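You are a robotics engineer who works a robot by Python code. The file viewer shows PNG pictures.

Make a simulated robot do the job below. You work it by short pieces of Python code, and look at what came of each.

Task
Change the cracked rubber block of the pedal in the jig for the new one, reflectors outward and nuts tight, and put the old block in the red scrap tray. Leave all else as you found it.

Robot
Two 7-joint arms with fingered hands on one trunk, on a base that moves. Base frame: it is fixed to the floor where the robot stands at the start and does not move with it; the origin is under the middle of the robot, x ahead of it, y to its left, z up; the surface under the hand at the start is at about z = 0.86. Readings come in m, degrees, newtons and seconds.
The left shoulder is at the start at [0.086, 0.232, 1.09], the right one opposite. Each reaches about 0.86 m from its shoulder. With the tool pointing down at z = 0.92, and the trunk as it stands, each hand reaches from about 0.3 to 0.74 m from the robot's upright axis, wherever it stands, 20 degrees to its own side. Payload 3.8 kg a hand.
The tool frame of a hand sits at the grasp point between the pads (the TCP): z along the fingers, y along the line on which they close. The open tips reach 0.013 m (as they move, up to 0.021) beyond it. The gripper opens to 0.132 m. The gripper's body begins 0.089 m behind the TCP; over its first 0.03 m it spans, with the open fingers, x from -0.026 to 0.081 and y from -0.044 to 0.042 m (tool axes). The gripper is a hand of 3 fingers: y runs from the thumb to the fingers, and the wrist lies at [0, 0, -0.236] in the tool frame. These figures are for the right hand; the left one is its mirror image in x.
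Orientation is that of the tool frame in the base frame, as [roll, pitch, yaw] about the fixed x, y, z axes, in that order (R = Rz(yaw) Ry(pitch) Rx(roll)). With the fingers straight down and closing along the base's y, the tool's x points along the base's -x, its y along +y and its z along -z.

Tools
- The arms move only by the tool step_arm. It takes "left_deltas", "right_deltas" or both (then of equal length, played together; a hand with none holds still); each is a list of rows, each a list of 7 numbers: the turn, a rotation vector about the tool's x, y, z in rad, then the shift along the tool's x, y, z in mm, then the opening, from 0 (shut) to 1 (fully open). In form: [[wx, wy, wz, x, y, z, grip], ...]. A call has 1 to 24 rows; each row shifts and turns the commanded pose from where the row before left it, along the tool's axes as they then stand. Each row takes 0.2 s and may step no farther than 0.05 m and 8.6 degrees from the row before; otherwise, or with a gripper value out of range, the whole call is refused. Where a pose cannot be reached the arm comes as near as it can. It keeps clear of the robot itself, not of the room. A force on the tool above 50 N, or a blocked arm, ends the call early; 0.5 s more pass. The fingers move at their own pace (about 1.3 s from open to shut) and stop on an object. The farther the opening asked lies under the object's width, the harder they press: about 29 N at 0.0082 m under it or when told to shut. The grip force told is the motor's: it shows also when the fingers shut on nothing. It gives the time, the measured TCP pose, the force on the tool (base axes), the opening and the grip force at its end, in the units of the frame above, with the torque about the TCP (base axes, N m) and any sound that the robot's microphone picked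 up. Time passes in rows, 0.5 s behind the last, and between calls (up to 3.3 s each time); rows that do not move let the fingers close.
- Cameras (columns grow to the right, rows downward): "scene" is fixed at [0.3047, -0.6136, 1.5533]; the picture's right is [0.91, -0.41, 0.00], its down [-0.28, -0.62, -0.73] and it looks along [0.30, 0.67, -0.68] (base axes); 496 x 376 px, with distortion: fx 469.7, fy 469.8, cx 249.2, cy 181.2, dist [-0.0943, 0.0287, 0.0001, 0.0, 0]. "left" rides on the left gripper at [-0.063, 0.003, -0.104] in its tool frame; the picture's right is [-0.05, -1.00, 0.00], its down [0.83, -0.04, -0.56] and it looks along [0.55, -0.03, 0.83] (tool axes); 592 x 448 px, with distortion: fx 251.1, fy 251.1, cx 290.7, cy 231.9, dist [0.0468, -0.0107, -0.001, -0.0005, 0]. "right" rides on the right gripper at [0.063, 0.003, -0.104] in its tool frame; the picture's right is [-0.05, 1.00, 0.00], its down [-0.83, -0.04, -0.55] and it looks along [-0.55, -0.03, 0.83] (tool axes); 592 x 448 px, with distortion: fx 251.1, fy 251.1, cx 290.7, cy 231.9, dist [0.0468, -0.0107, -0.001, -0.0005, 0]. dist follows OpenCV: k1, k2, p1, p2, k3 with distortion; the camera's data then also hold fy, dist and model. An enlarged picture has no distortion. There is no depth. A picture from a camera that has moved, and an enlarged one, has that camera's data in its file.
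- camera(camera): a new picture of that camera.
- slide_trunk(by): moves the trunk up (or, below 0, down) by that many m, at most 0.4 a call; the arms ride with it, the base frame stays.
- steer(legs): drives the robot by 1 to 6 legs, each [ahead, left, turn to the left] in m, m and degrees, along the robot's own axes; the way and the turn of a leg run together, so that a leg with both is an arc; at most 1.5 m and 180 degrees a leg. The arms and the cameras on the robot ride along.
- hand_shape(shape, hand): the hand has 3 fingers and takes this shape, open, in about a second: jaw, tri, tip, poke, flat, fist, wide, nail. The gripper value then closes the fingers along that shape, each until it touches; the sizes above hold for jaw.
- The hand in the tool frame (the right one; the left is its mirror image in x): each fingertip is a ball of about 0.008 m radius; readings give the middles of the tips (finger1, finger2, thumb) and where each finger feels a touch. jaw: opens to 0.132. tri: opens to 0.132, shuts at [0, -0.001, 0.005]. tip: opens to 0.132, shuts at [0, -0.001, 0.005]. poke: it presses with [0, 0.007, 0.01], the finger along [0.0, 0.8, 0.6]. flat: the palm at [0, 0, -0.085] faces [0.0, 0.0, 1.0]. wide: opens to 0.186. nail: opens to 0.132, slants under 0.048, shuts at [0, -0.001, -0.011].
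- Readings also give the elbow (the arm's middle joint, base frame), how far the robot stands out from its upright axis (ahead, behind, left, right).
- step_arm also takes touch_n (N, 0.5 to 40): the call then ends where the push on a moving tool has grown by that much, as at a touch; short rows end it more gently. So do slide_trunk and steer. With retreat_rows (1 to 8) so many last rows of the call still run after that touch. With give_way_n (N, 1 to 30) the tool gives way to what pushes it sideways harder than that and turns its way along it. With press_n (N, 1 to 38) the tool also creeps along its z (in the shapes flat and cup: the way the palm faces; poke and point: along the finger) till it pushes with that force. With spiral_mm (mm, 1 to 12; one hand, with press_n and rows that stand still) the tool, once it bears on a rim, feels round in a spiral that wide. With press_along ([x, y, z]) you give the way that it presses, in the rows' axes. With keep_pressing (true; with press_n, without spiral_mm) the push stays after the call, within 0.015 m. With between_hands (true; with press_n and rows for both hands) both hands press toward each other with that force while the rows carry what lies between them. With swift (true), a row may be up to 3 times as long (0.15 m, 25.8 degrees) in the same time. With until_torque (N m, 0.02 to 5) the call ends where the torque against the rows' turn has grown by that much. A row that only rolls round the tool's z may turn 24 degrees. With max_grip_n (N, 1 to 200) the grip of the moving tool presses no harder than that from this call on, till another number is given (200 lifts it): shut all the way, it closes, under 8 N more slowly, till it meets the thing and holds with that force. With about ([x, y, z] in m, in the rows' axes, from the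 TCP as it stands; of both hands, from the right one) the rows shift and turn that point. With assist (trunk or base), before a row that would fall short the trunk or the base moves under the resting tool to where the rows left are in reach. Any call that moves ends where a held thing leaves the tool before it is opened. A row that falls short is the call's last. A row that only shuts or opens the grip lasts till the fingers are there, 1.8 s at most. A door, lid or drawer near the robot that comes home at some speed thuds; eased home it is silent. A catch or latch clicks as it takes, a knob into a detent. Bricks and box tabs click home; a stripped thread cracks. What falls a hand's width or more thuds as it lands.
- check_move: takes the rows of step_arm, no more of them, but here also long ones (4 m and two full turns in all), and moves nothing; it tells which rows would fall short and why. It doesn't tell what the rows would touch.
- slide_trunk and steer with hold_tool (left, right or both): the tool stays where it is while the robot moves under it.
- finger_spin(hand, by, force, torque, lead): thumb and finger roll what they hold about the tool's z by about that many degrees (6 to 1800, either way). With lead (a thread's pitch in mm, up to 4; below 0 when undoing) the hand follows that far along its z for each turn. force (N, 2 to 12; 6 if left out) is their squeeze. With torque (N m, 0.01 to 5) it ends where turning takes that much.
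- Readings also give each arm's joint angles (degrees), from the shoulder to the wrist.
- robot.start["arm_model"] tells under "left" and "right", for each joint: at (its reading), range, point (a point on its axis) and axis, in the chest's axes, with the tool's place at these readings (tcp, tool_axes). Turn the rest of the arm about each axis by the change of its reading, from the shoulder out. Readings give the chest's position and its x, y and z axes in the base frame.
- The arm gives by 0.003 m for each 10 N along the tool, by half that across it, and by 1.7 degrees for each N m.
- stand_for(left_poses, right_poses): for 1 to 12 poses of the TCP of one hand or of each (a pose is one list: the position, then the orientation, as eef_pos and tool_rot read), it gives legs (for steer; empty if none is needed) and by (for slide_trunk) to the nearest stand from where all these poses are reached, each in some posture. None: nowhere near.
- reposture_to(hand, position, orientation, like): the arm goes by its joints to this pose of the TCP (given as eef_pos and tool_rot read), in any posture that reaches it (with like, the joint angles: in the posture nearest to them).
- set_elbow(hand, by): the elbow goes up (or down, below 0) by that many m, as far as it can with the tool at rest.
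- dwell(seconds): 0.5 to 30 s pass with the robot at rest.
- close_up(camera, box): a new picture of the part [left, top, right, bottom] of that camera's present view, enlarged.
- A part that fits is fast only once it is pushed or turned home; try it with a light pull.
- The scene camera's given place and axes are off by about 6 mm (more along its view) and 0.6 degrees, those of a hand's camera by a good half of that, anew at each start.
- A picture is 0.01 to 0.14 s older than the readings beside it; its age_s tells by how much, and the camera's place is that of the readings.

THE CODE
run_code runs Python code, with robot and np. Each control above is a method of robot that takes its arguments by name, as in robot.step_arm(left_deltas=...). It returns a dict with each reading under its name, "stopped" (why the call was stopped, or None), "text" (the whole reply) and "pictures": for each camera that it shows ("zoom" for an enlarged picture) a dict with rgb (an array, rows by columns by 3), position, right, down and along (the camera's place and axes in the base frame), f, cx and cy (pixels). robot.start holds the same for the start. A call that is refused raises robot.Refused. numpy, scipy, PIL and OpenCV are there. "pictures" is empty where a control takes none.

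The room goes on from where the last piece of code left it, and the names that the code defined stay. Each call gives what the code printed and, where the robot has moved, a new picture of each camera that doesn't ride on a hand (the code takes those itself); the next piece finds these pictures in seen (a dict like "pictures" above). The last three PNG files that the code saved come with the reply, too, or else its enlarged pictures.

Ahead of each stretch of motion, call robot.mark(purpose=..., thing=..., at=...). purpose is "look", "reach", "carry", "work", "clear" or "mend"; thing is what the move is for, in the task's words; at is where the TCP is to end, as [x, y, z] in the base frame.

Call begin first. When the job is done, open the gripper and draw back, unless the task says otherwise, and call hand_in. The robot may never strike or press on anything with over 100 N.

Request:
begin()

```text
The code runs in /workdir/runs/start0.
t: 0.0
left_eef_pos: [0.4995, 0.0873, 1.1358]
left_tool_rot: [-179.9, 0.0, 180.0]
left_ft_force: [-0.2, -0.2, -0.6]
left_moment: [0.0, -0.03, 0.01]
left_gripper_width: 0.1319
left_finger_force: 0.0
left_shape: jaw
left_fingertips: [[-0.0126, 0.0734, 0.0054], [0.012, 0.0739, 0.0043], [0.0002, -0.0756, 0.0047]]
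left_joint angles: [138.1, 50.4, -65.6, 77.1, -68.1, 115.2, -25.0]
left_elbow: [0.3647, 0.3163, 1.2363]
right_eef_pos: [0.4349, -0.3495, 1.1293]
right_tool_rot: [-179.9, 0.0, 180.0]
right_ft_force: [0.5, 0.1, -0.3]
right_moment: [-0.04, -0.01, 0.0]
right_gripper_width: 0.1318
right_finger_force: 0.2
right_shape: jaw
right_fingertips: [[0.0122, 0.0748, 0.0053], [-0.0123, 0.0739, 0.0049], [0.0001, -0.0755, 0.0037]]
right_joint angles: [146.3, 2.0, 83.7, 95.9, 62.3, 115.2, 13.5]
right_elbow: [0.3472, -0.0973, 1.2274]
trunk travel left (down, up): [-0.375, 0.107]
robot x, y, heading: [-0.0014, -0.0035, -0.1]
stands out: [0.587, 0.28, 0.388, 0.435]
chest position: [0.0403, -0.0004, 1.0751]
chest axes: [[0.8929, 0.0, -0.4503], [0.0, 1.0, 0.0], [0.4503, 0.0, 0.8929]]
at 0 s; pictures: scene
```

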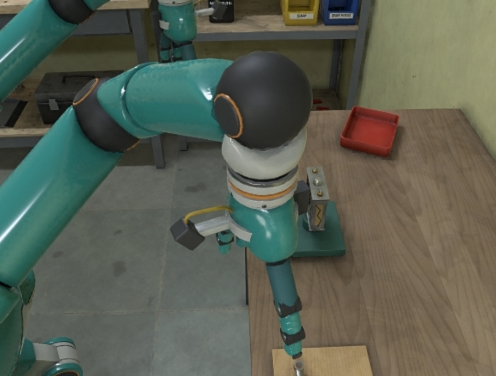

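```python
from PIL import Image
import json
def save(p,name,scale=1):
    im=Image.fromarray(p['rgb'])
    if scale!=1: im=im.resize((int(im.width*scale),int(im.height*scale)),Image.LANCZOS)
    im.save(name)
L0=robot.camera(camera='left')['pictures']['left']
R0=robot.camera(camera='right')['pictures']['right']
save(L0,'l.png',2);save(R0,'r.png',2)
z=robot.close_up(camera='scene',box=[270,150,380,270])
print(z['text'])
save(z['pictures']['zoom'],'z.png')
print({k:v for k,v in L0.items() if k!='rgb'})
print({k:v for k,v in R0.items() if k!='rgb'})
print(robot.start.keys())
print(robot.start['arm_model'])
```

```text
3.10 times; it has an f, cx and cy of its own
{'position': array([0.5616, 0.0894, 1.241 ]), 'right': array([ 5.270e-02, -9.986e-01, -7.000e-04]), 'down': array([-0.8304, -0.0442,  0.5553]), 'along': array([-0.5545, -0.0287, -0.8317]), 'f': 251.1, 'cx': 290.7, 'cy': 231.9, 'fy': 251.1, 'dist': array([ 0.0468, -0.0107, -0.001 , -0.0005,  0.    ]), 'model': 'radial', 'age_s': 0.102}
{'position': array([ 0.3694, -0.3465,  1.2333]), 'right': array([4.980e-02, 9.987e-01, 8.000e-04]), 'down': array([ 0.8301, -0.0419,  0.556 ]), 'along': array([ 0.5554, -0.027 , -0.8312]), 'f': 251.1, 'cx': 290.7, 'cy': 231.9, 'fy': 251.1, 'dist': array([ 0.0468, -0.0107, -0.001 , -0.0005,  0.    ]), 'model': 'radial', 'age_s': 0.103}
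dict_keys(['stopped', 'text', 't', 'left_eef_pos', 'left_tool_rot', 'left_ft_force', 'left_moment', 'left_gripper_width', 'left_finger_force', 'left_shape', 'left_fingertips', 'left_joint angles', 'left_elbow', 'right_eef_pos', 'right_tool_rot', 'right_ft_force', 'right_moment', 'right_gripper_width', 'right_finger_force', 'right_shape', 'right_fingertips', 'right_joint angles', 'right_elbow', 'trunk travel left (down, up)', 'robot x, y, heading', 'stands out', 'chest position', 'chest axes', 'pictures', 'arm_model'])
{'left': {'at': [138.13, 50.44, -65.64, 77.12, -68.06, 115.16, -24.98], 'range': [[-66.0, 170.0], [-23.0, 147.0], [-147.0, 147.0], [2.0, 144.0], [-164.0, 164.0], [-115.0, 115.0], [-172.0, 172.0]], 'point': [[0.02, 0.1739, 0.0], [0.0336, 0.2324, 0.034], [0.0876, 0.2653, 0.1072], [0.2144, 0.3148, 0.2897], [0.2446, 0.2525, 0.3615], [0.2749, 0.0865, 0.4732], [0.2997, 0.0865, 0.4241]], 'axis': [[0.0, -0.9553, -0.2955], [-0.7446, -0.1973, 0.6377], [-0.5582, -0.3398, -0.7569], [0.8293, -0.1997, -0.5219], [-0.15, 0.8202, -0.5521], [0.8092, 0.4227, 0.4081], [-0.4504, 0.0003, 0.8928]], 'slides': [False, False, False, False, False, False, False], 'tcp': [0.3814, 0.0865, 0.2622], 'tool_axes': [[-0.8928, -0.0005, -0.4504], [-0.0003, 1.0, -0.0005], [0.4504, -0.0003, -0.8928]]}, 'right': {'at': [146.34, 2.02, 83.67, 95.93, 62.31, 115.16, 13.5], 'range': [[-66.0, 170.0], [-23.0, 147.0], [-147.0, 147.0], [2.0, 144.0], [-164.0, 164.0], [-115.0, 115.0], [-172.0, 172.0]], 'point': [[0.02, -0.1739, 0.0], [0.0313, -0.2319, 0.0357], [0.083, -0.1847, 0.1025], [0.2053, -0.0994, 0.2744], [0.2209, -0.1714, 0.3416], [0.2203, -0.3496, 0.4376], [0.2451, -0.3496, 0.3885]], 'axis': [[0.0, -0.9553, 0.2955], [0.8323, -0.1638, -0.5295], [0.5349, 0.4874, 0.6901], [0.8433, -0.2573, -0.4719], [-0.0031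, -0.8803, 0.4745], [0.8678, 0.2334, 0.4387], [0.4511, 0.0004, -0.8925]], 'slides': [False, False, False, False, False, False, False], 'tcp': [0.3269, -0.3495, 0.2267], 'tool_axes': [[-0.8925, 0.0, -0.4511], [-0.0002, 1.0, 0.0004], [0.4511, 0.0004, -0.8925]]}}
at 0 s; pictures: l.png, r.png, z.png
```

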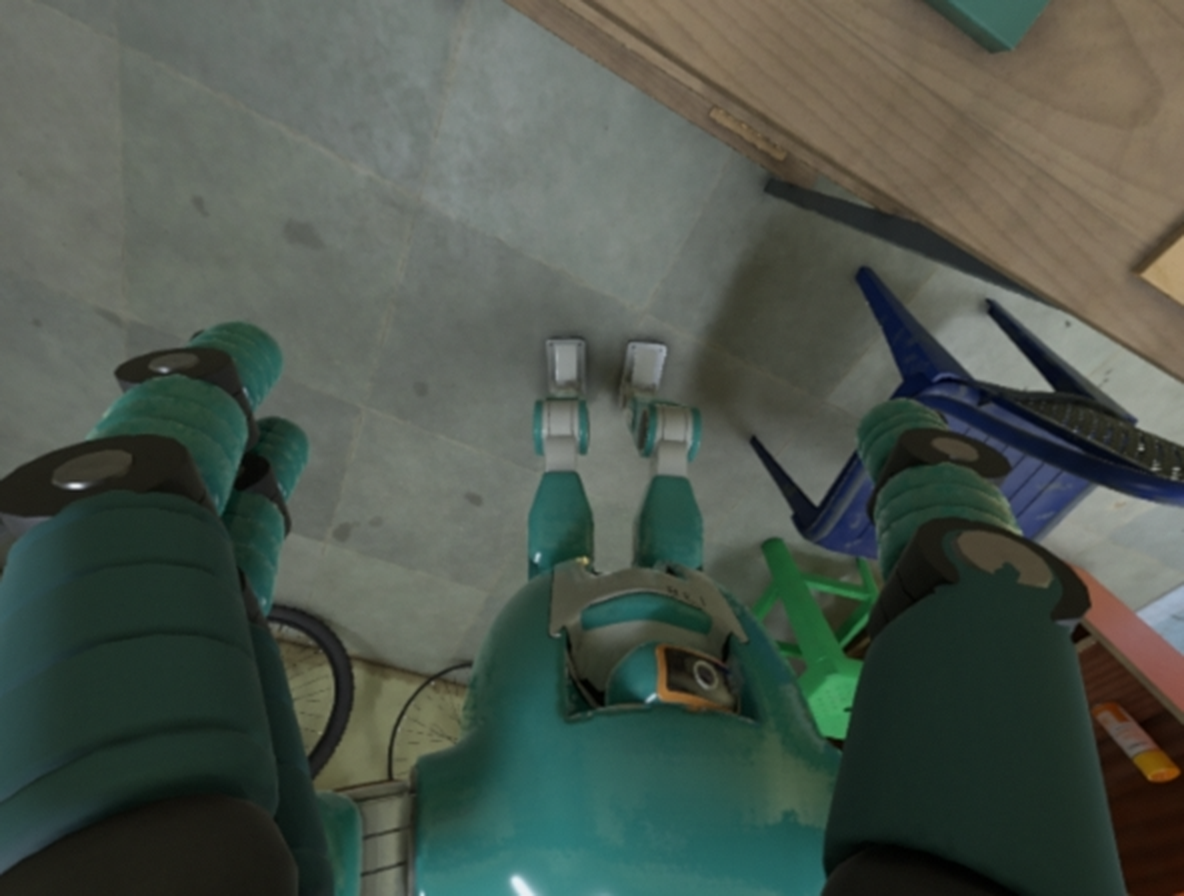

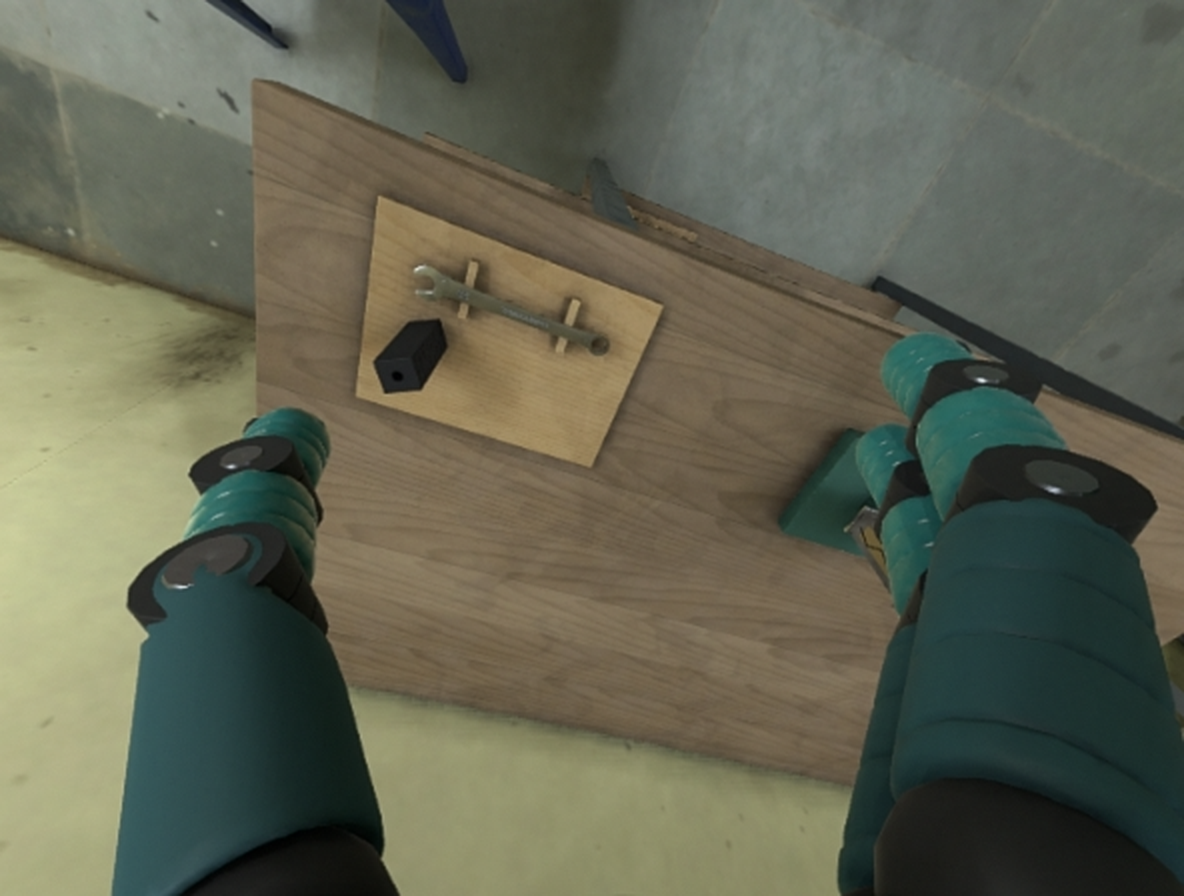

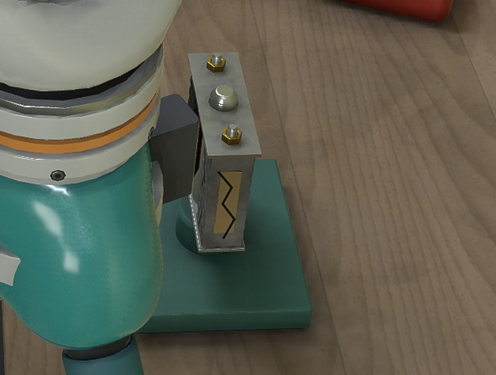

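```python
z1=robot.close_up(camera='scene',box=[290,160,350,240]);print(z1['text']);Z1=z1['pictures']['zoom'];save(Z1,'z1.png',2)
z2=robot.close_up(camera='right',box=[170,90,340,240]);print(z2['text']);Z2=z2['pictures']['zoom'];save(Z2,'z2.png',2)
z3=robot.close_up(camera='right',box=[380,200,480,320]);print(z3['text']);Z3=z3['pictures']['zoom'];save(Z3,'z3.png',2)
for Z in (Z1,Z2,Z3): print({k:v for k,v in Z.items() if k!='rgb'},Z['rgb'].shape)
S0=robot.start['pictures']['scene']
print({k:v for k,v in S0.items() if k!='rgb'})
```

```text
4.66 times; it has an f, cx and cy of its own
3.05 times; it has an f, cx and cy of its own
3.79 times; it has an f, cx and cy of its own
{'position': array([ 0.3047, -0.6136,  1.5533]), 'right': array([ 0.9102, -0.4141,  0.    ]), 'down': array([-0.2808, -0.6173, -0.7349]), 'along': array([ 0.3043,  0.6689, -0.6782]), 'f': 2191.1, 'cx': -83.9, 'cy': 99.3, 'age_s': 0.085} (375, 496, 3)
{'position': array([ 0.3694, -0.3465,  1.2333]), 'right': array([4.980e-02, 9.987e-01, 8.000e-04]), 'down': array([ 0.8301, -0.0419,  0.556 ]), 'along': array([ 0.5554, -0.027 , -0.8312]), 'f': 765.2, 'cx': 402.8, 'cy': 425.6, 'age_s': 0.103} (450, 592, 3)
{'position': array([ 0.3694, -0.3465,  1.2333]), 'right': array([4.980e-02, 9.987e-01, 8.000e-04]), 'down': array([ 0.8301, -0.0419,  0.556 ]), 'along': array([ 0.5554, -0.027 , -0.8312]), 'f': 950.7, 'cx': -222.4, 'cy': 119.8, 'age_s': 0.103} (450, 592, 3)
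{'position': array([ 0.3047, -0.6136,  1.5533]), 'right': array([ 0.9102, -0.4141,  0.    ]), 'down': array([-0.2808, -0.6173, -0.7349]), 'along': array([ 0.3043,  0.6689, -0.6782]), 'f': 469.7, 'cx': 249.2, 'cy': 181.2, 'fy': 469.8, 'dist': array([-0.0943,  0.0287,  0.0001,  0.    ,  0.    ]), 'model': 'radial', 'age_s': 0.085}
at 0 s; pictures: z1.png, z2.png, z3.png
```

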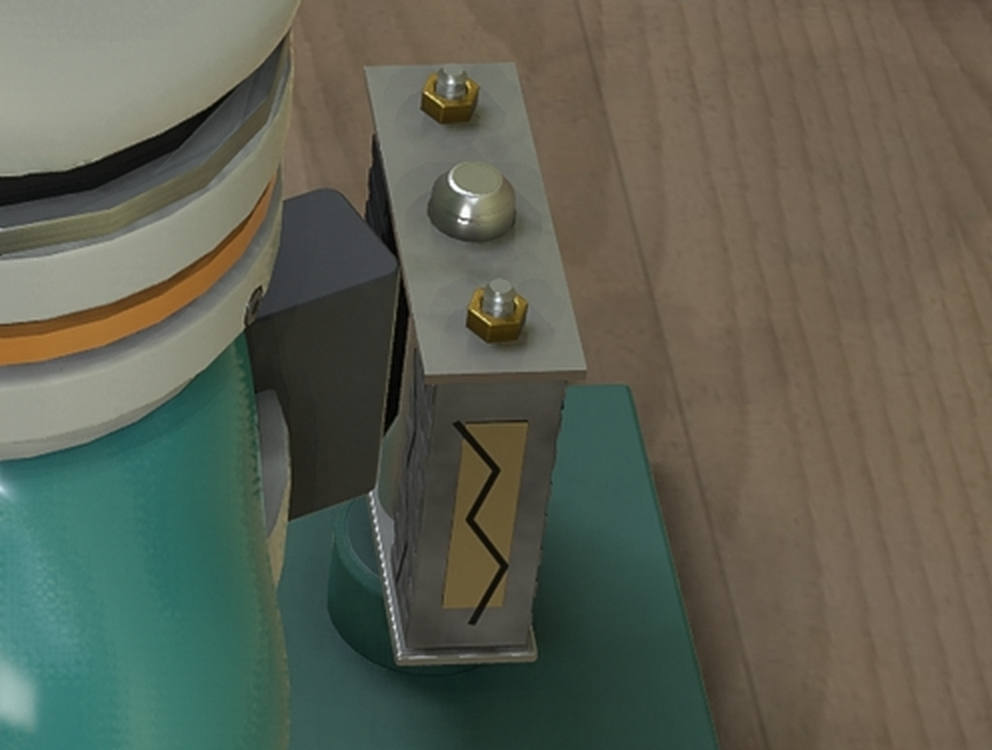

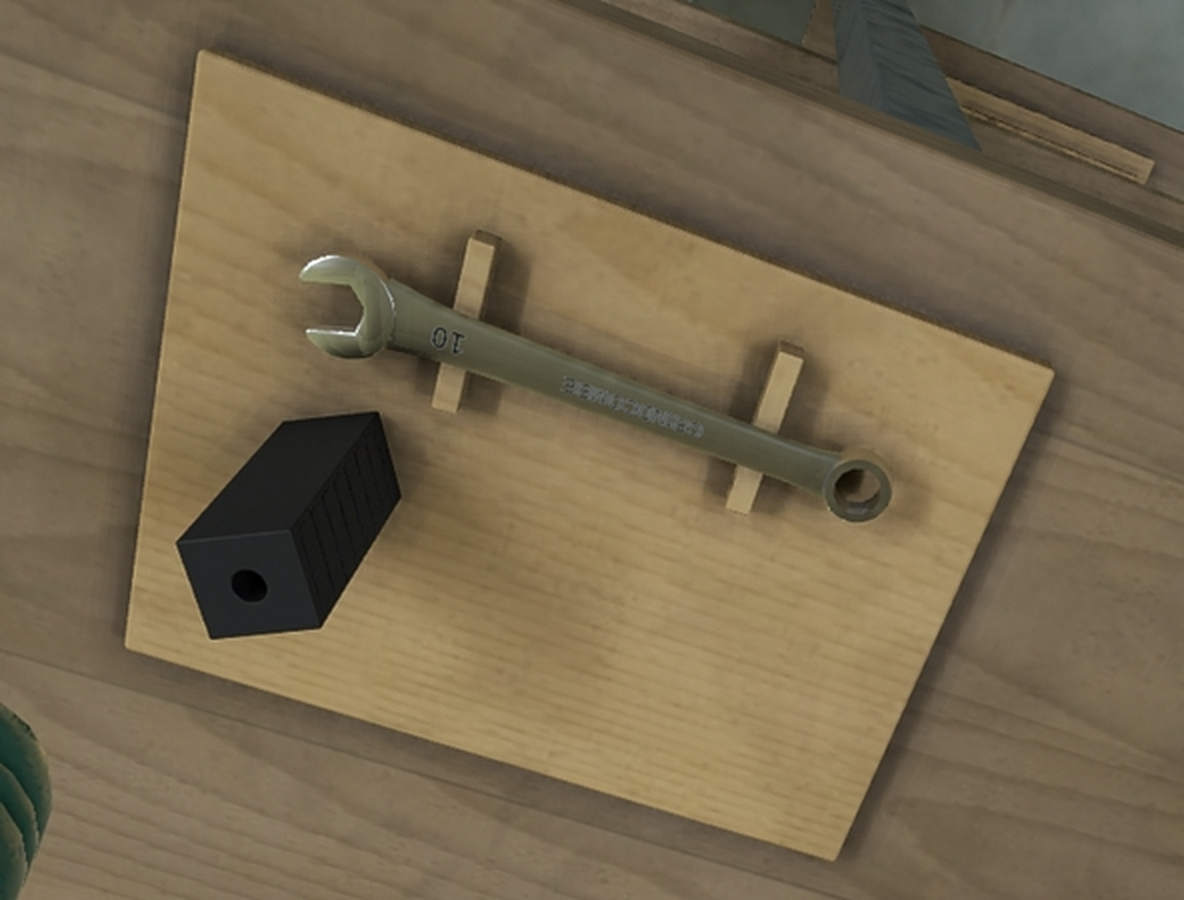

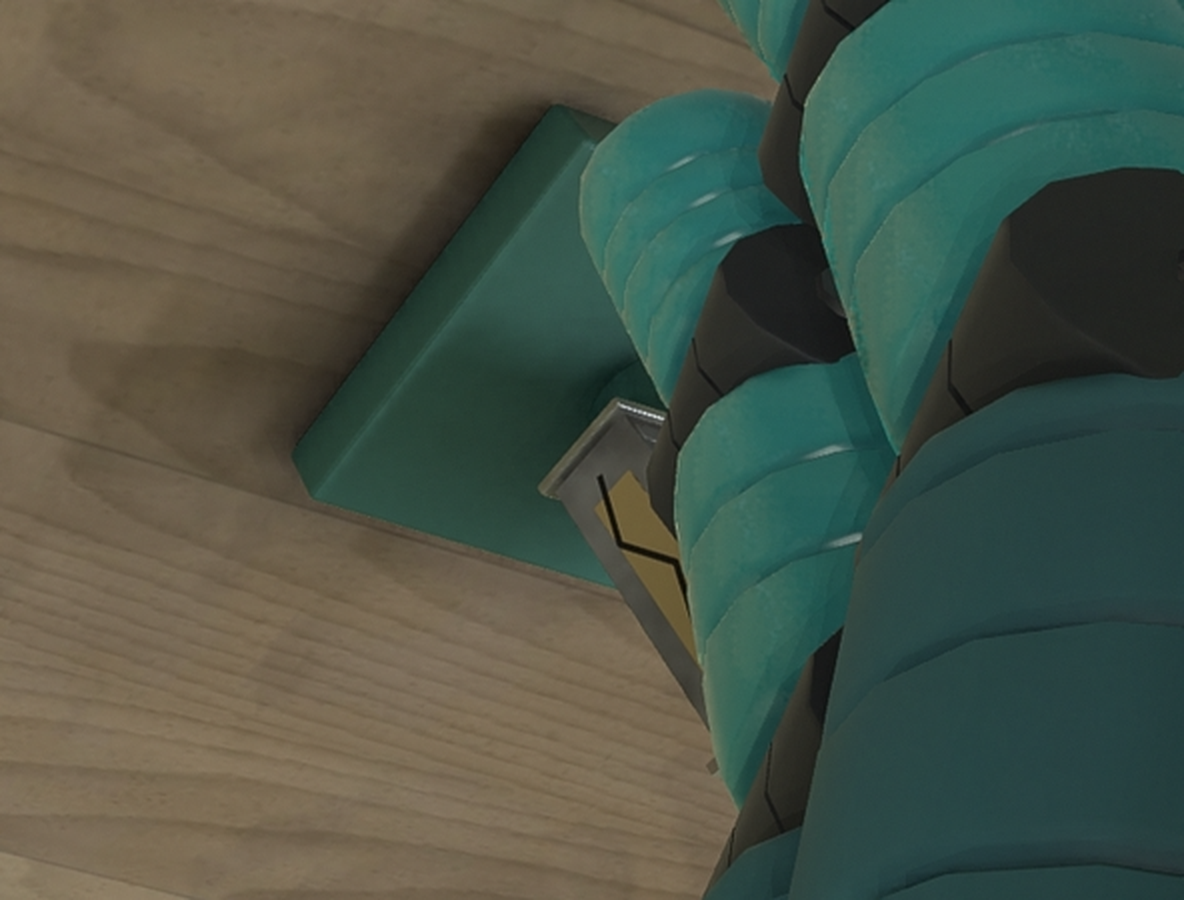

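```python
import cv2
from scipy.spatial.transform import Rotation as Rot
np.set_printoptions(precision=4,suppress=True,linewidth=160)
def camK(p):
    return np.array([[p['f'],0,p['cx']],[0,p.get('fy',p['f']),p['cy']],[0,0,1.]])
def camR(p):
    M=np.array([p['right'],p['down'],p['along']],float).T
    u,s,vt=np.linalg.svd(M);return u@vt
def ray(p,u,v):
    d=p.get('dist',None)
    if d is not None:
        x,y=cv2.undistortPoints(np.array([[[u,v]]],float),camK(p),np.array(d,float))[0,0]
    else:
        x,y=(u-p['cx'])/p['f'],(v-p['cy'])/p['f']
    r=camR(p)@np.array([x,y,1.]);return np.array(p['position'],float),r/np.linalg.norm(r)
def onz(p,u,v,z):
    o,r=ray(p,u,v);return o+r*(z-o[2])/r[2]
def proj(p,X):
    X=np.atleast_2d(np.array(X,float));Xc=(X-p['position'])@camR(p)
    d=p.get('dist',None)
    d=np.zeros(5) if d is None else np.array(d,float)
    return cv2.projectPoints(Xc,np.zeros(3),np.zeros(3),camK(p),d)[0][:,0,:]
def tri(*obs):
    A=np.zeros((3,3));b=np.zeros(3);rs=[]
    for p,u,v in obs:
        o,r=ray(p,u,v);M=np.eye(3)-np.outer(r,r);A+=M;b+=M@o;rs.append((o,M))
    X=np.linalg.solve(A,b);return X,[round(float(np.linalg.norm(M@(X-o)))*1000,2) for o,M in rs]
# bottom plate corners near the cracked block
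print(tri((Z1,397/2,661/2),(Z3,617/2,401/2)))
print(tri((Z1,537/2,657/2),(Z3,540/2,490/2)))
print(tri((Z1,472/2,624/2),(Z3,600/2,476/2)))
print(tri((Z1,585/2,374/2),(Z3,708/2,768/2)))
zz=z['pictures']['zoom']
print('base corner',tri((zz,311,311),(Z3,315/2,498/2)),tri((zz,310,327),(Z3,293/2,458/2)))
print('board',tri((S0,273,349),(Z2,1054/2,373/2)),tri((S0,366,346),(Z2,835/2,860/2)))
print('ring',tri((S0,298,368),(Z2,858/2,488/2)))
for n,(u,v) in dict(a=(200,52),b=(1054,373),c=(835,860),d=(125,646),ring=(858,488),jaw=(335,305),bl1=(285,422),bl2=(380,411),bl3=(402,496)).items():
    print(n,onz(Z2,u/2,v/2,0.868))
print('tray',[onz(S0,u,v,0.86) for u,v in [(340,146),(390,157)]],[onz(S0,u,v,0.89) for u,v in [(354,107),(400,115),(392,147),(340,138)]])
```

```text
(array([ 0.6515, -0.1231,  0.8903]), [6.22, 6.22])
(array([ 0.6779, -0.1339,  0.89  ]), [6.06, 6.06])
(array([ 0.6642, -0.1288,  0.9013]), [6.24, 6.24])
(array([ 0.6707, -0.142 ,  0.9803]), [5.85, 5.85])
base corner (array([ 0.7093, -0.1689,  0.8544]), [6.01, 6.01]) (array([ 0.7137, -0.1667,  0.8334]), [5.68, 5.68])
board (array([ 0.4956, -0.2857,  0.8231]), [2.02, 2.02]) (array([ 0.6368, -0.3509,  0.8369]), [1.18, 1.18])
ring (array([ 0.5143, -0.3397,  0.8436]), [0.73, 0.73])
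a [ 0.4027 -0.4769  0.868 ]
b [ 0.4799 -0.2926  0.868 ]
c [ 0.617  -0.3501  0.868 ]
d [ 0.5395 -0.5342  0.868 ]
ring [ 0.506 -0.34   0.868]
jaw [ 0.4559 -0.4597  0.868 ]
bl1 [ 0.4825 -0.4778  0.868 ]
bl2 [ 0.481  -0.4544  0.868 ]
bl3 [ 0.5024 -0.4533  0.868 ]
tray [array([0.8636, 0.0932, 0.86  ]), array([0.9483, 0.0101, 0.86  ])] [array([0.9588, 0.183 , 0.89  ]), array([1.045 , 0.1064, 0.89  ]), array([0.9468, 0.0104, 0.89  ]), array([0.8557, 0.088 , 0.89  ])]
at 0 s; pictures: none, as the robot has not moved
```

```python
z4=robot.close_up(camera='left',box=[440,0,592,170]);Z4=z4['pictures']['zoom'];save(Z4,'z4.png',2)
z5=robot.close_up(camera='scene',box=[330,95,410,165]);Z5=z5['pictures']['zoom'];save(Z5,'z5.png',2)
z6=robot.close_up(camera='right',box=[280,155,320,190]);Z6=z6['pictures']['zoom'];save(Z6,'z6.png',2)
print(tri((L0,1138/2,272/2),(Z2,1054/2,373/2)))
print(tri((L0,993/2,52/2),(Z3,553/2,104/2)))
for zt in (0.84,0.86):
    print(zt,[onz(S0,u,v,zt) for u,v in [(247,260),(251,370),(310,111),(462,108),(495,165)]])
    print([onz(R0,u/2,v/2,zt) for u,v in [(252,80),(900,335),(257,400),(350,686),(840,785)]])
print('feet',onz(L0,283,170,0.02),onz(L0,323,172,0.02))
```

```text
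(array([ 0.486 , -0.2947,  0.8677]), [6.16, 6.16])
(array([ 0.5966, -0.137 ,  0.8666]), [6.71, 6.71])
0.84 [array([ 0.5296, -0.1091,  0.84  ]), array([ 0.4457, -0.3105,  0.84  ]), array([0.8883, 0.2752, 0.84  ]), array([1.2837, 0.1179, 0.84  ]), array([ 1.1827, -0.1011,  0.84  ])]
[array([ 0.3417, -0.5454,  0.84  ]), array([ 0.5225, -0.101 ,  0.84  ]), array([ 0.553 , -0.6325,  0.84  ]), array([ 0.9664, -0.6788,  0.84  ]), array([1.2645, 0.0194, 0.84  ])]
0.86 [array([ 0.5233, -0.1233,  0.86  ]), array([ 0.4417, -0.319 ,  0.86  ]), array([0.8719, 0.2503, 0.86  ]), array([1.2562, 0.0974, 0.86  ]), array([ 1.1581, -0.1155,  0.86  ])]
[array([ 0.3431, -0.5353,  0.86  ]), array([ 0.5147, -0.1135,  0.86  ]), array([ 0.5437, -0.6179,  0.86  ]), array([ 0.936 , -0.6619,  0.86  ]), array([1.219 , 0.0008, 0.86  ])]
feet [0.1174 0.1054 0.02  ] [ 0.1176 -0.0958  0.02  ]
at 0 s; pictures: z4.png, z5.png, z6.png
```

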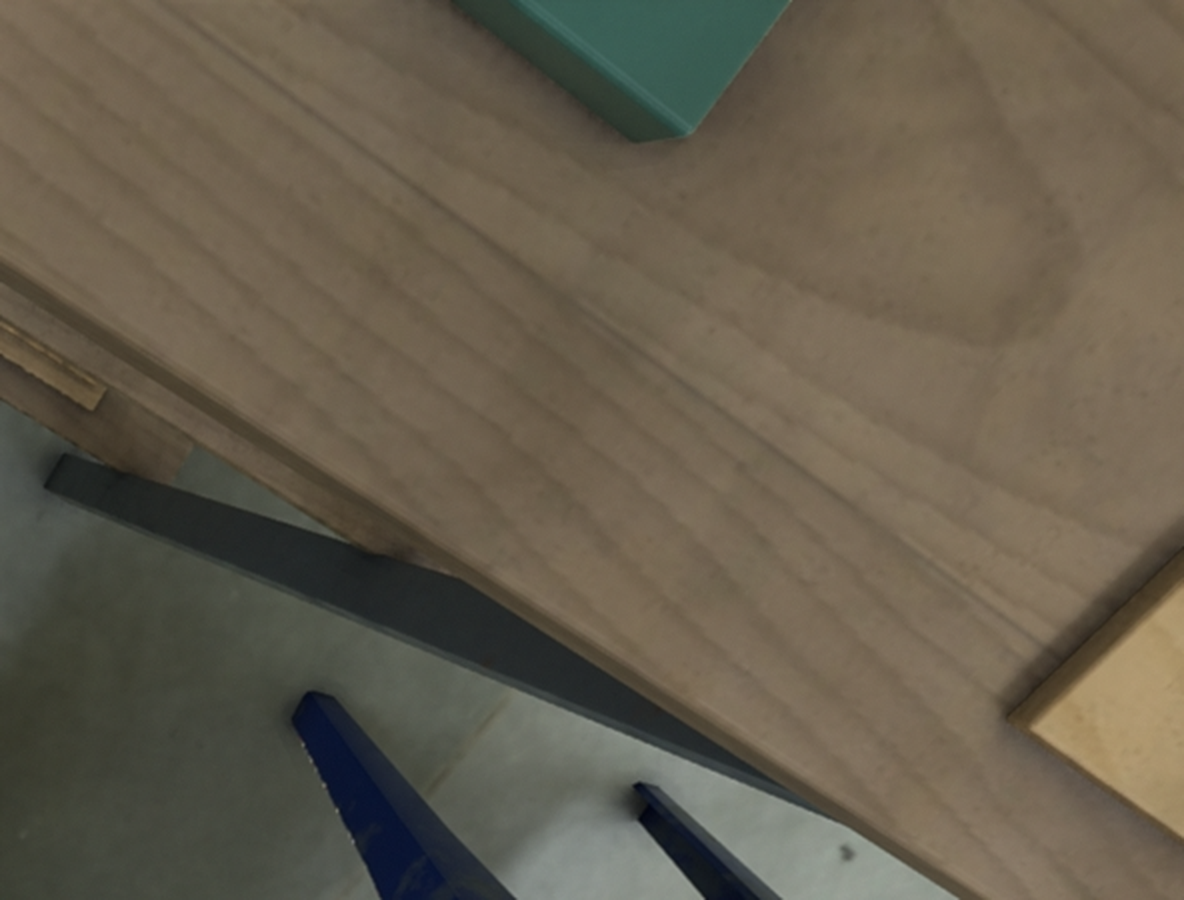

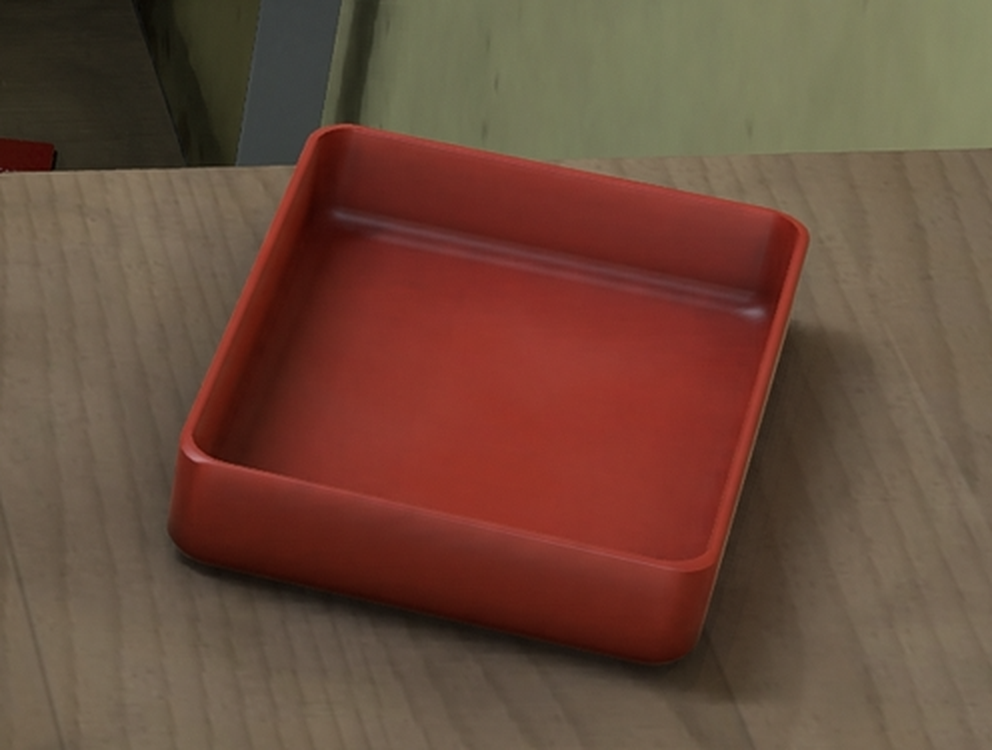

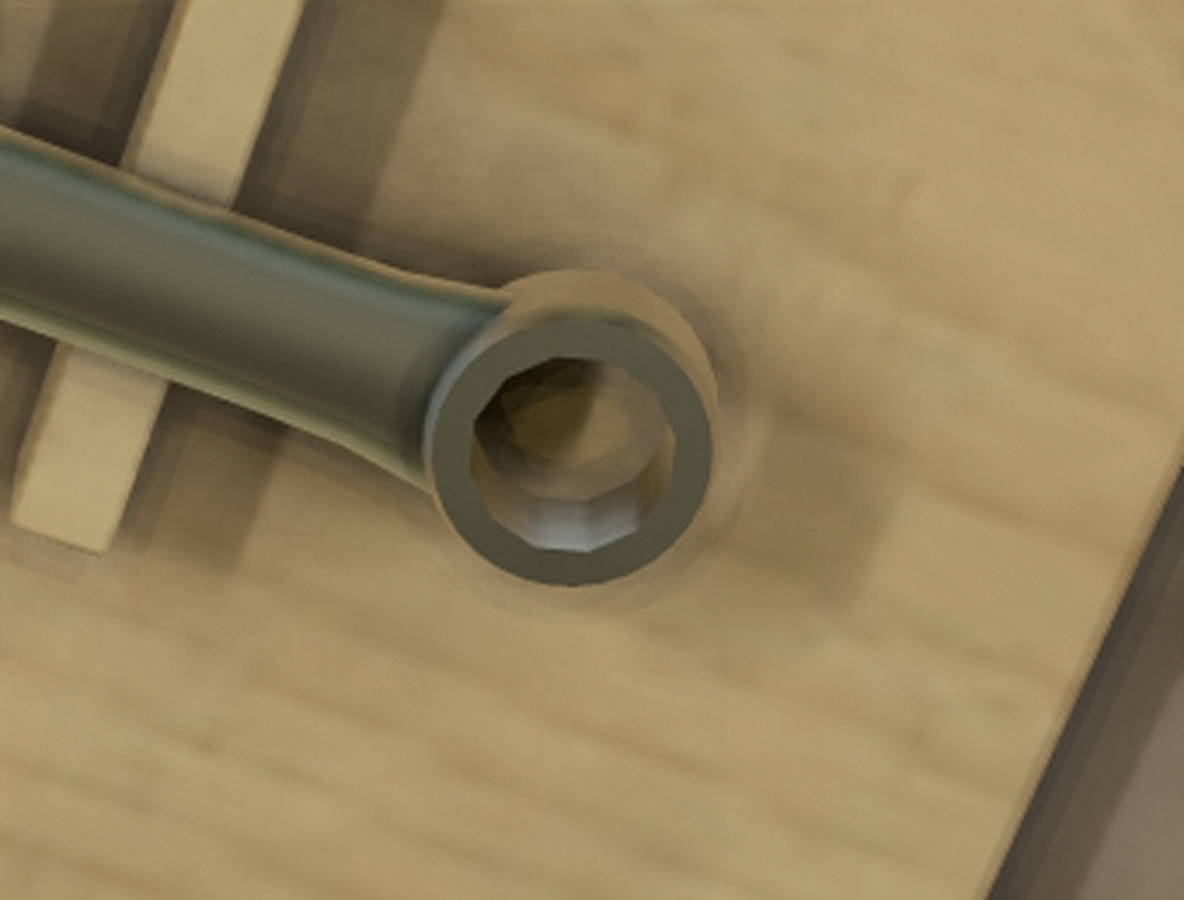

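```python
from scipy.optimize import least_squares
AM=robot.start['arm_model']
def RPY(r): return Rot.from_euler('xyz',r,degrees=True).as_matrix()
def toRPY(R): return Rot.from_matrix(R).as_euler('xyz',degrees=True)
def fk(h,q):
    m=AM[h];R=np.eye(3);t=np.zeros(3);pts=[]
    for i in range(7):
        a=np.array(m['axis'][i]);a=a/np.linalg.norm(a);p=np.array(m['point'][i])
        pts.append(R@p+t)
        Ri=Rot.from_rotvec(a*np.radians(q[i]-m['at'][i])).as_matrix()
        t=R@(p-Ri@p)+t;R=R@Ri
    T=np.array(m['tool_axes']).T
    return R@np.array(m['tcp'])+t,R@T,pts
def chest(r): return np.array(r['chest position']),np.array(r['chest axes']).T
cp,cR=chest(robot.start)
p,R,pts=fk('right',AM['right']['at']);print(cp+cR@p,cR@R,cp+cR@pts[3])
def ik(h,P,Rw,ch,q0=None,w=0.02):
    cp,cR=ch;pt=cR.T@(np.array(P)-cp);Rt=cR.T@Rw
    rg=np.array(AM[h]['range']);q0=np.clip(np.array(AM[h]['at'] if q0 is None else q0,float),rg[:,0]+.5,rg[:,1]-.5)
    mid=rg.mean(1);half=(rg[:,1]-rg[:,0])/2
    def f(q):
        p,R,_=fk(h,q);return np.r_[(p-pt)*100,Rot.from_matrix(Rt.T@R).as_rotvec()*20,w*((q-mid)/half)**3*5]
    s=least_squares(f,q0,bounds=(rg[:,0],rg[:,1]));e=f(s.x)
    return s.x,np.linalg.norm(e[:3])*10,np.degrees(np.linalg.norm(e[3:6])/20)
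TH=-22.7
U=np.array([np.cos(np.radians(TH)),np.sin(np.radians(TH)),0]);V=np.array([-U[1],U[0],0]);ZZ=np.array([0,0,1.])
def uv(u,v,z): return u*U+v*V+z*ZZ
def touv(P): return np.array([np.dot(P,U),np.dot(P,V),P[2]])
def down(yaw): return RPY([180,0,yaw])
def standch(u,v,hd,dz=0):
    Rz=Rot.from_euler('z',hd,degrees=True).as_matrix()
    return uv(u,v,dz)+Rz@cp,Rz@cR
tests=[('left','nutA',uv(.657,.148,.99),TH),('left','nutA90',uv(.657,.148,.99),TH-90),('left','nutA+90',uv(.657,.148,.99),TH+90),('left','blk hi',uv(.657,.148,1.08),TH-90),('left','blk hi',uv(.657,.148,1.08),TH+90),('left','tray',uv(.83,.44,.93),TH),('left','new',uv(.642,-.24,.93),-90),
('right','span',uv(.606,-.16,.88),TH+90),('right','nutB',uv(.56,.21,.99),TH+180),('right','nutA',uv(.657,.06,.99),TH+270),('right','new',uv(.642,-.24,.93),180),('right','blk hi',uv(.657,.148,1.08),TH+90),('right','blk hi',uv(.657,.148,1.08),TH+270)]
for st in [(0.2,0.12,TH,0),(0.17,0.14,TH,0),(0.2,0.12,TH,0.08)]:
    print(st)
    for h,n,P,yaw in tests:
        q,ep,er=ik(h,P,down(yaw),standch(*st));print('  ',h,n,round(yaw),q.round(0),round(ep,1),round(er,1))
r=robot.stand_for(left_poses=[list(P)+[180,0,y] for h,n,P,y in tests if h=='left' and n!='new'],right_poses=[list(P)+[180,0,y] for h,n,P,y in tests if h=='right'])
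print(r['text'])
```

```text
[ 0.4343 -0.3499  1.1303] [[-1.      0.      0.0009]
 [ 0.      1.      0.0004]
 [-0.0009  0.0004 -1.    ]] [ 0.3472 -0.0998  1.2277]
(0.2, 0.12, -22.7, 0)
   left nutA -23 [145.  50. -95. 100. -60.  82. 165.] 0.0 0.0
   left nutA90 -113 [137.  50. -84. 100. -66.  89.  78.] 0.0 0.0
   left nutA+90 67 [ 136.   50.  -83.  100.  -67.   89. -101.] 0.0 0.0
   left blk hi -113 [145.  50. -83.  90. -58.  97.  74.] 0.0 0.0
   left blk hi 67 [ 145.   50.  -81.   90.  -59.   98. -106.] 0.0 0.0
   left tray -23 [123.  67. -93.  65. -73.  89. 113.] 0.0 0.0
   left new -90 [144. -23. -90.  11. -61.  83.  87.] 30.2 10.2
   right span 67 [110. -23.  79. 127.  93. 115. 102.] 6.0 1.5
   right nutB 157 [167. -23. 147.  57.  67. 114. 100.] 88.1 20.3
   right nutA 247 [170. -23. 142.  94.  65.  93. -26.] 19.7 6.6
   right new 180 [140.  -5. 109. 114.  76.  88. -11.] 0.0 0.0
   right blk hi 67 [170. -23. 132.  69.  69. 112. 172.] 22.4 7.1
   right blk hi 247 [170. -23. 133.  68.  69. 112.  -5.] 22.1 6.9
(0.17, 0.14, -22.7, 0)
   left nutA -23 [144.  45. -96.  90. -60.  83. 160.] 0.0 0.0
   left nutA90 -113 [137.  45. -86.  90. -66.  89.  74.] 0.0 0.0
   left nutA+90 67 [ 136.   45.  -85.   90.  -67.   90. -106.] 0.0 0.0
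   left blk hi -113 [146.  44. -85.  80. -59.  97.  69.] 0.0 0.0
   left blk hi 67 [ 145.   44.  -84.   80.  -60.   98. -111.] 0.0 0.0
   left tray -23 [124.  58. -94.  52. -71.  90. 109.] 0.0 0.0
   left new -90 [143. -22. -90.  11. -62.  78.  85.] 44.1 14.8
   right span 67 [143. -15. 120. 121.  81.  81. 106.] 0.0 0.0
   right nutB 157 [169. -23. 147.  68.  67. 109.  90.] 70.3 17.0
   right nutA 247 [170. -23. 141.  95.  66.  88. -27.] 4.9 1.7
   right new 180 [138.  -0. 109. 106.  76.  88.  -8.] 0.0 0.0
   right blk hi 67 [170. -23. 132.  72.  68. 107. 171.] 8.6 2.7
   right blk hi 247 [170. -23. 132.  72.  68. 107.  -9.] 8.6 2.7
(0.2, 0.12, -22.7, 0.08)
   left nutA -23 [138.  49. -99. 104. -68.  73. 169.] 0.0 0.0
   left nutA90 -113 [129.  49. -86. 104. -74.  82.  82.] 0.0 0.0
   left nutA+90 67 [128.  49. -86. 104. -75.  83. -98.] 0.0 0.0
   left blk hi -113 [138.  50. -84.  99. -65.  90.  78.] 0.0 0.0
   left blk hi 67 [ 137.   50.  -83.   99.  -66.   90. -102.] 0.0 0.0
   left tray -23 [114.  66. -90.  67. -77.  81. 115.] 0.0 0.0
   left new -90 [135. -23. -90.  17. -68.  76.  90.] 29.3 9.7
   right span 67 [143. -16. 136. 127.  92.  68. 102.] 0.0 0.0
   right nutB 157 [140. -23. 147.  11.  58. 115. 133.] 100.1 24.6
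   right nutA 247 [166. -23. 147.  99.  70.  84. -30.] 26.1 7.9
   right new 180 [134.  -6. 116. 116.  86.  81. -13.] 0.0 0.0
   right blk hi 67 [170. -23. 147.  76.  65.  98. 172.] 27.2 8.9
   right blk hi 247 [170. -23. 147.  75.  64.  98.  -6.] 27.4 8.8
legs: [[0.3, 0.0, 0.0], [0.0, 0.0, -30.0]]
by: 0.0
at 0 s; pictures: scene
```

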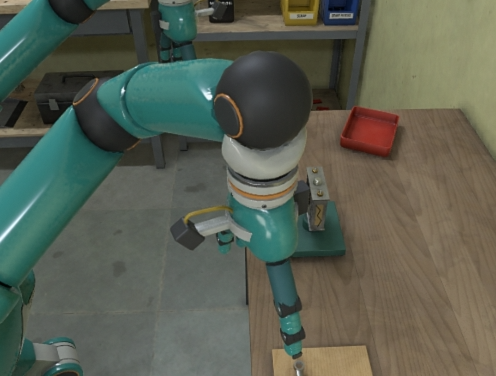

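```python
seed=[135,45,-80,90,-65,90,0]
tests=[('left','nutA',uv(.657,.148,.99),TH),('left','nutA-90',uv(.657,.148,.99),TH-90),('left','nutA+90',uv(.657,.148,.99),TH+90),('left','blk hi',uv(.657,.148,1.08),TH+90),('left','tray',uv(.83,.44,.93),TH+45),('left','park',uv(.60,.32,.87),TH+45),
('right','span',uv(.606,-.16,.88),TH+90),('right','nutB',uv(.56,.21,.99),TH+180),('right','nutB2',uv(.58,.15,.99),TH+220),('right','nutA',uv(.657,.06,.99),TH+270),('right','new',uv(.642,-.24,.93),180),('right','blk hi',uv(.657,.148,1.08),TH+90),('right','blk hi',uv(.657,.148,1.08),TH+270)]
for st in [(0.2,0.12,TH,0),(0.17,0.12,TH,0),(0.18,0.10,TH+8,0),(0.18,0.12,TH,0.05)]:
    print(st)
    for h,n,P,yaw in tests:
        q,ep,er=ik(h,P,down(yaw),standch(*st),seed);print('  ',h,n,round(yaw),q.round(0),round(ep,1),round(er,1))
```

```text
(0.2, 0.12, -22.7, 0)
   left nutA -23 [145.  50. -95. 100. -60.  82. 165.] 0.0 0.0
   left nutA-90 -113 [137.  50. -84. 100. -66.  89.  78.] 0.0 0.0
   left nutA+90 67 [ 136.   50.  -83.  100.  -67.   89. -101.] 0.0 0.0
   left blk hi 67 [ 145.   50.  -81.   90.  -59.   98. -106.] 0.0 0.0
   left tray 22 [ 114.   72.  -77.   87.  -90.   89. -172.] 30.9 16.7
   left park 22 [ 112.   81.  -78.  130.  -82.   82. -151.] 0.0 0.0
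   right span 67 [ 105.   94.  -74.  128.  -80.   83. -121.] 0.0 0.0
   right nutB 157 [ 165.   30. -108.  100.  -41.   66.  172.] 0.0 0.0
   right nutB2 197 [142.  43. -84. 107. -62.  84. 143.] 0.0 0.0
   right nutA 247 [136.  55. -84. 103. -66.  89.  76.] 0.0 0.0
   right new 180 [109. 100. -74. 114. -75.  89. 107.] 0.0 0.0
   right blk hi 67 [ 146.   40.  -81.   82.  -59.   97. -104.] 0.0 0.0
   right blk hi 247 [147.  40. -83.  82. -58.  97.  75.] 0.0 0.0
(0.17, 0.12, -22.7, 0)
   left nutA -23 [143.  48. -95.  93. -61.  83. 160.] 0.0 0.0
   left nutA-90 -113 [137.  48. -86.  93. -66.  89.  73.] 0.0 0.0
   left nutA+90 67 [ 136.   48.  -84.   93.  -67.   90. -107.] 0.0 0.0
   left blk hi 67 [ 145.   47.  -84.   83.  -60.   98. -111.] 0.0 0.0
   left tray 22 [ 118.   70.  -83.   82.  -90.   85. -172.] 35.3 19.4
   left park 22 [ 112.   78.  -80.  124.  -82.   83. -155.] 0.0 0.0
   right span 67 [ 109.   90.  -77.  122.  -80.   83. -124.] 0.0 0.0
   right nutB 157 [ 158.   31. -103.   95.  -47.   71.  172.] 0.0 0.0
   right nutB2 197 [141.  42. -85. 101. -63.  85. 138.] 0.0 0.0
   right nutA 247 [136.  53. -86.  96. -67.  89.  71.] 0.0 0.0
   right new 180 [113.  96. -79. 108. -75.  89. 105.] 0.0 0.0
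   right blk hi 67 [ 146.   38.  -84.   75.  -60.   98. -110.] 0.0 0.0
   right blk hi 247 [147.  38. -85.  75. -59.  97.  69.] 0.0 0.0
(0.18, 0.1, -14.7, 0)
   left nutA -23 [144.  41. -94.  88. -60.  83. 155.] 0.0 0.0
   left nutA-90 -113 [138.  41. -85.  88. -66.  89.  68.] 0.0 0.0
   left nutA+90 67 [ 137.   41.  -84.   88.  -67.   90. -112.] 0.0 0.0
   left blk hi 67 [ 145.   40.  -83.   78.  -60.   98. -117.] 0.0 0.0
   left tray 22 [ 123.   61.  -88.   79.  -90.   80. -172.] 39.7 22.3
   left park 22 [ 115.   70.  -81.  119.  -82.   83. -159.] 0.0 0.0
   right span 67 [  90.  101.  -59.  131.  -79.   83. -119.] 0.0 0.0
   right nutB 157 [ 166.   34. -115.  100.  -39.   64.  172.] 0.0 0.0
   right nutB2 197 [142.  49. -86. 108. -63.  84. 145.] 0.0 0.0
   right nutA 247 [134.  62. -84. 105. -67.  90.  79.] 0.0 0.0
   right new 180 [ 76. 109. -42. 116. -72.  88. 109.] 0.0 0.0
   right blk hi 67 [ 145.   46.  -83.   84.  -60.   98. -102.] 0.0 0.0
   right blk hi 247 [146.  46. -84.  84. -59.  97.  78.] 0.0 0.0
(0.18, 0.12, -22.7, 0.05)
   left nutA -23 [140.  48. -97.  99. -65.  77. 164.] 0.0 0.0
   left nutA-90 -113 [132.  49. -86.  99. -71.  85.  77.] 0.0 0.0
   left nutA+90 67 [ 131.   48.  -85.   99.  -72.   85. -103.] 0.0 0.0
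   left blk hi 67 [ 140.   49.  -83.   92.  -64.   93. -107.] 0.0 0.0
   left tray 22 [ 117.   70.  -89.   85.  -90.   78. -172.] 30.2 17.6
   left park 22 [ 108.   77.  -84.  126.  -89.   77. -152.] 0.0 0.0
   right span 67 [ 101.   90.  -78.  124.  -87.   78. -122.] 0.0 0.0
   right nutB 157 [ 160.   28. -111.  100.  -45.   60.  172.] 0.0 0.0
   right nutB2 197 [137.  41. -87. 107. -68.  80. 142.] 0.0 0.0
   right nutA 247 [131.  54. -86. 102. -71.  85.  75.] 0.0 0.0
   right new 180 [104.  97. -77. 112. -79.  83. 107.] 0.0 0.0
   right blk hi 67 [ 141.   39.  -83.   84.  -63.   93. -105.] 0.0 0.0
   right blk hi 247 [142.  39. -85.  84. -62.  92.  74.] 0.0 0.0
at 0 s; pictures: none, as the robot has not moved
```

```python
robot.mark(purpose='reach',thing='the pedal in the jig',at=list(uv(0.615,-0.23,1.13)))
r=robot.steer(legs=[[0.203,0.082,-22.6]])
print(r['text'])
last=r
L1=robot.camera(camera='left')['pictures']['left'];R1=robot.camera(camera='right')['pictures']['right']
save(L1,'l.png',2);save(R1,'r.png',2)
```

```text
t: 2.0
left_eef_pos: [0.7035, -0.0805, 1.1365]
left_tool_rot: [180.0, 0.0, 156.8]
left_ft_force: [-0.7, 0.2, -0.2]
left_moment: [-0.02, 0.02, 0.04]
left_gripper_width: 0.1319
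left_finger_force: 0.1
left_shape: jaw
left_fingertips: [[-0.0126, 0.0734, 0.0054], [0.012, 0.0739, 0.0043], [0.0002, -0.0756, 0.0047]]
left_joint angles: [138.1, 50.4, -65.6, 77.1, -68.1, 115.2, -25.0]
left_elbow: [0.668, 0.183, 1.2334]
right_eef_pos: [0.4727, -0.4559, 1.1297]
right_tool_rot: [180.0, -0.1, 156.9]
right_ft_force: [-0.1, 0.3, -0.2]
right_moment: [0.01, 0.0, -0.05]
right_gripper_width: 0.1318
right_finger_force: 0.1
right_shape: jaw
right_fingertips: [[0.0122, 0.0748, 0.0053], [-0.0123, 0.0739, 0.0049], [0.0001, -0.0755, 0.0037]]
right_joint angles: [146.3, 2.0, 83.7, 95.9, 62.3, 115.2, 13.5]
right_elbow: [0.4907, -0.1912, 1.2285]
trunk travel left (down, up): [-0.375, 0.107]
robot x, y, heading: [0.2106, 0.0377, -23.2]
stands out: [0.588, 0.28, 0.388, 0.435]
chest position: [0.2486, 0.0211, 1.0743]
chest axes: [[0.8205, -0.3514, -0.4508], [0.3936, 0.9193, 0.0], [0.4145, -0.1774, 0.8926]]
at 2 s; pictures: scene, l.png, r.png
```

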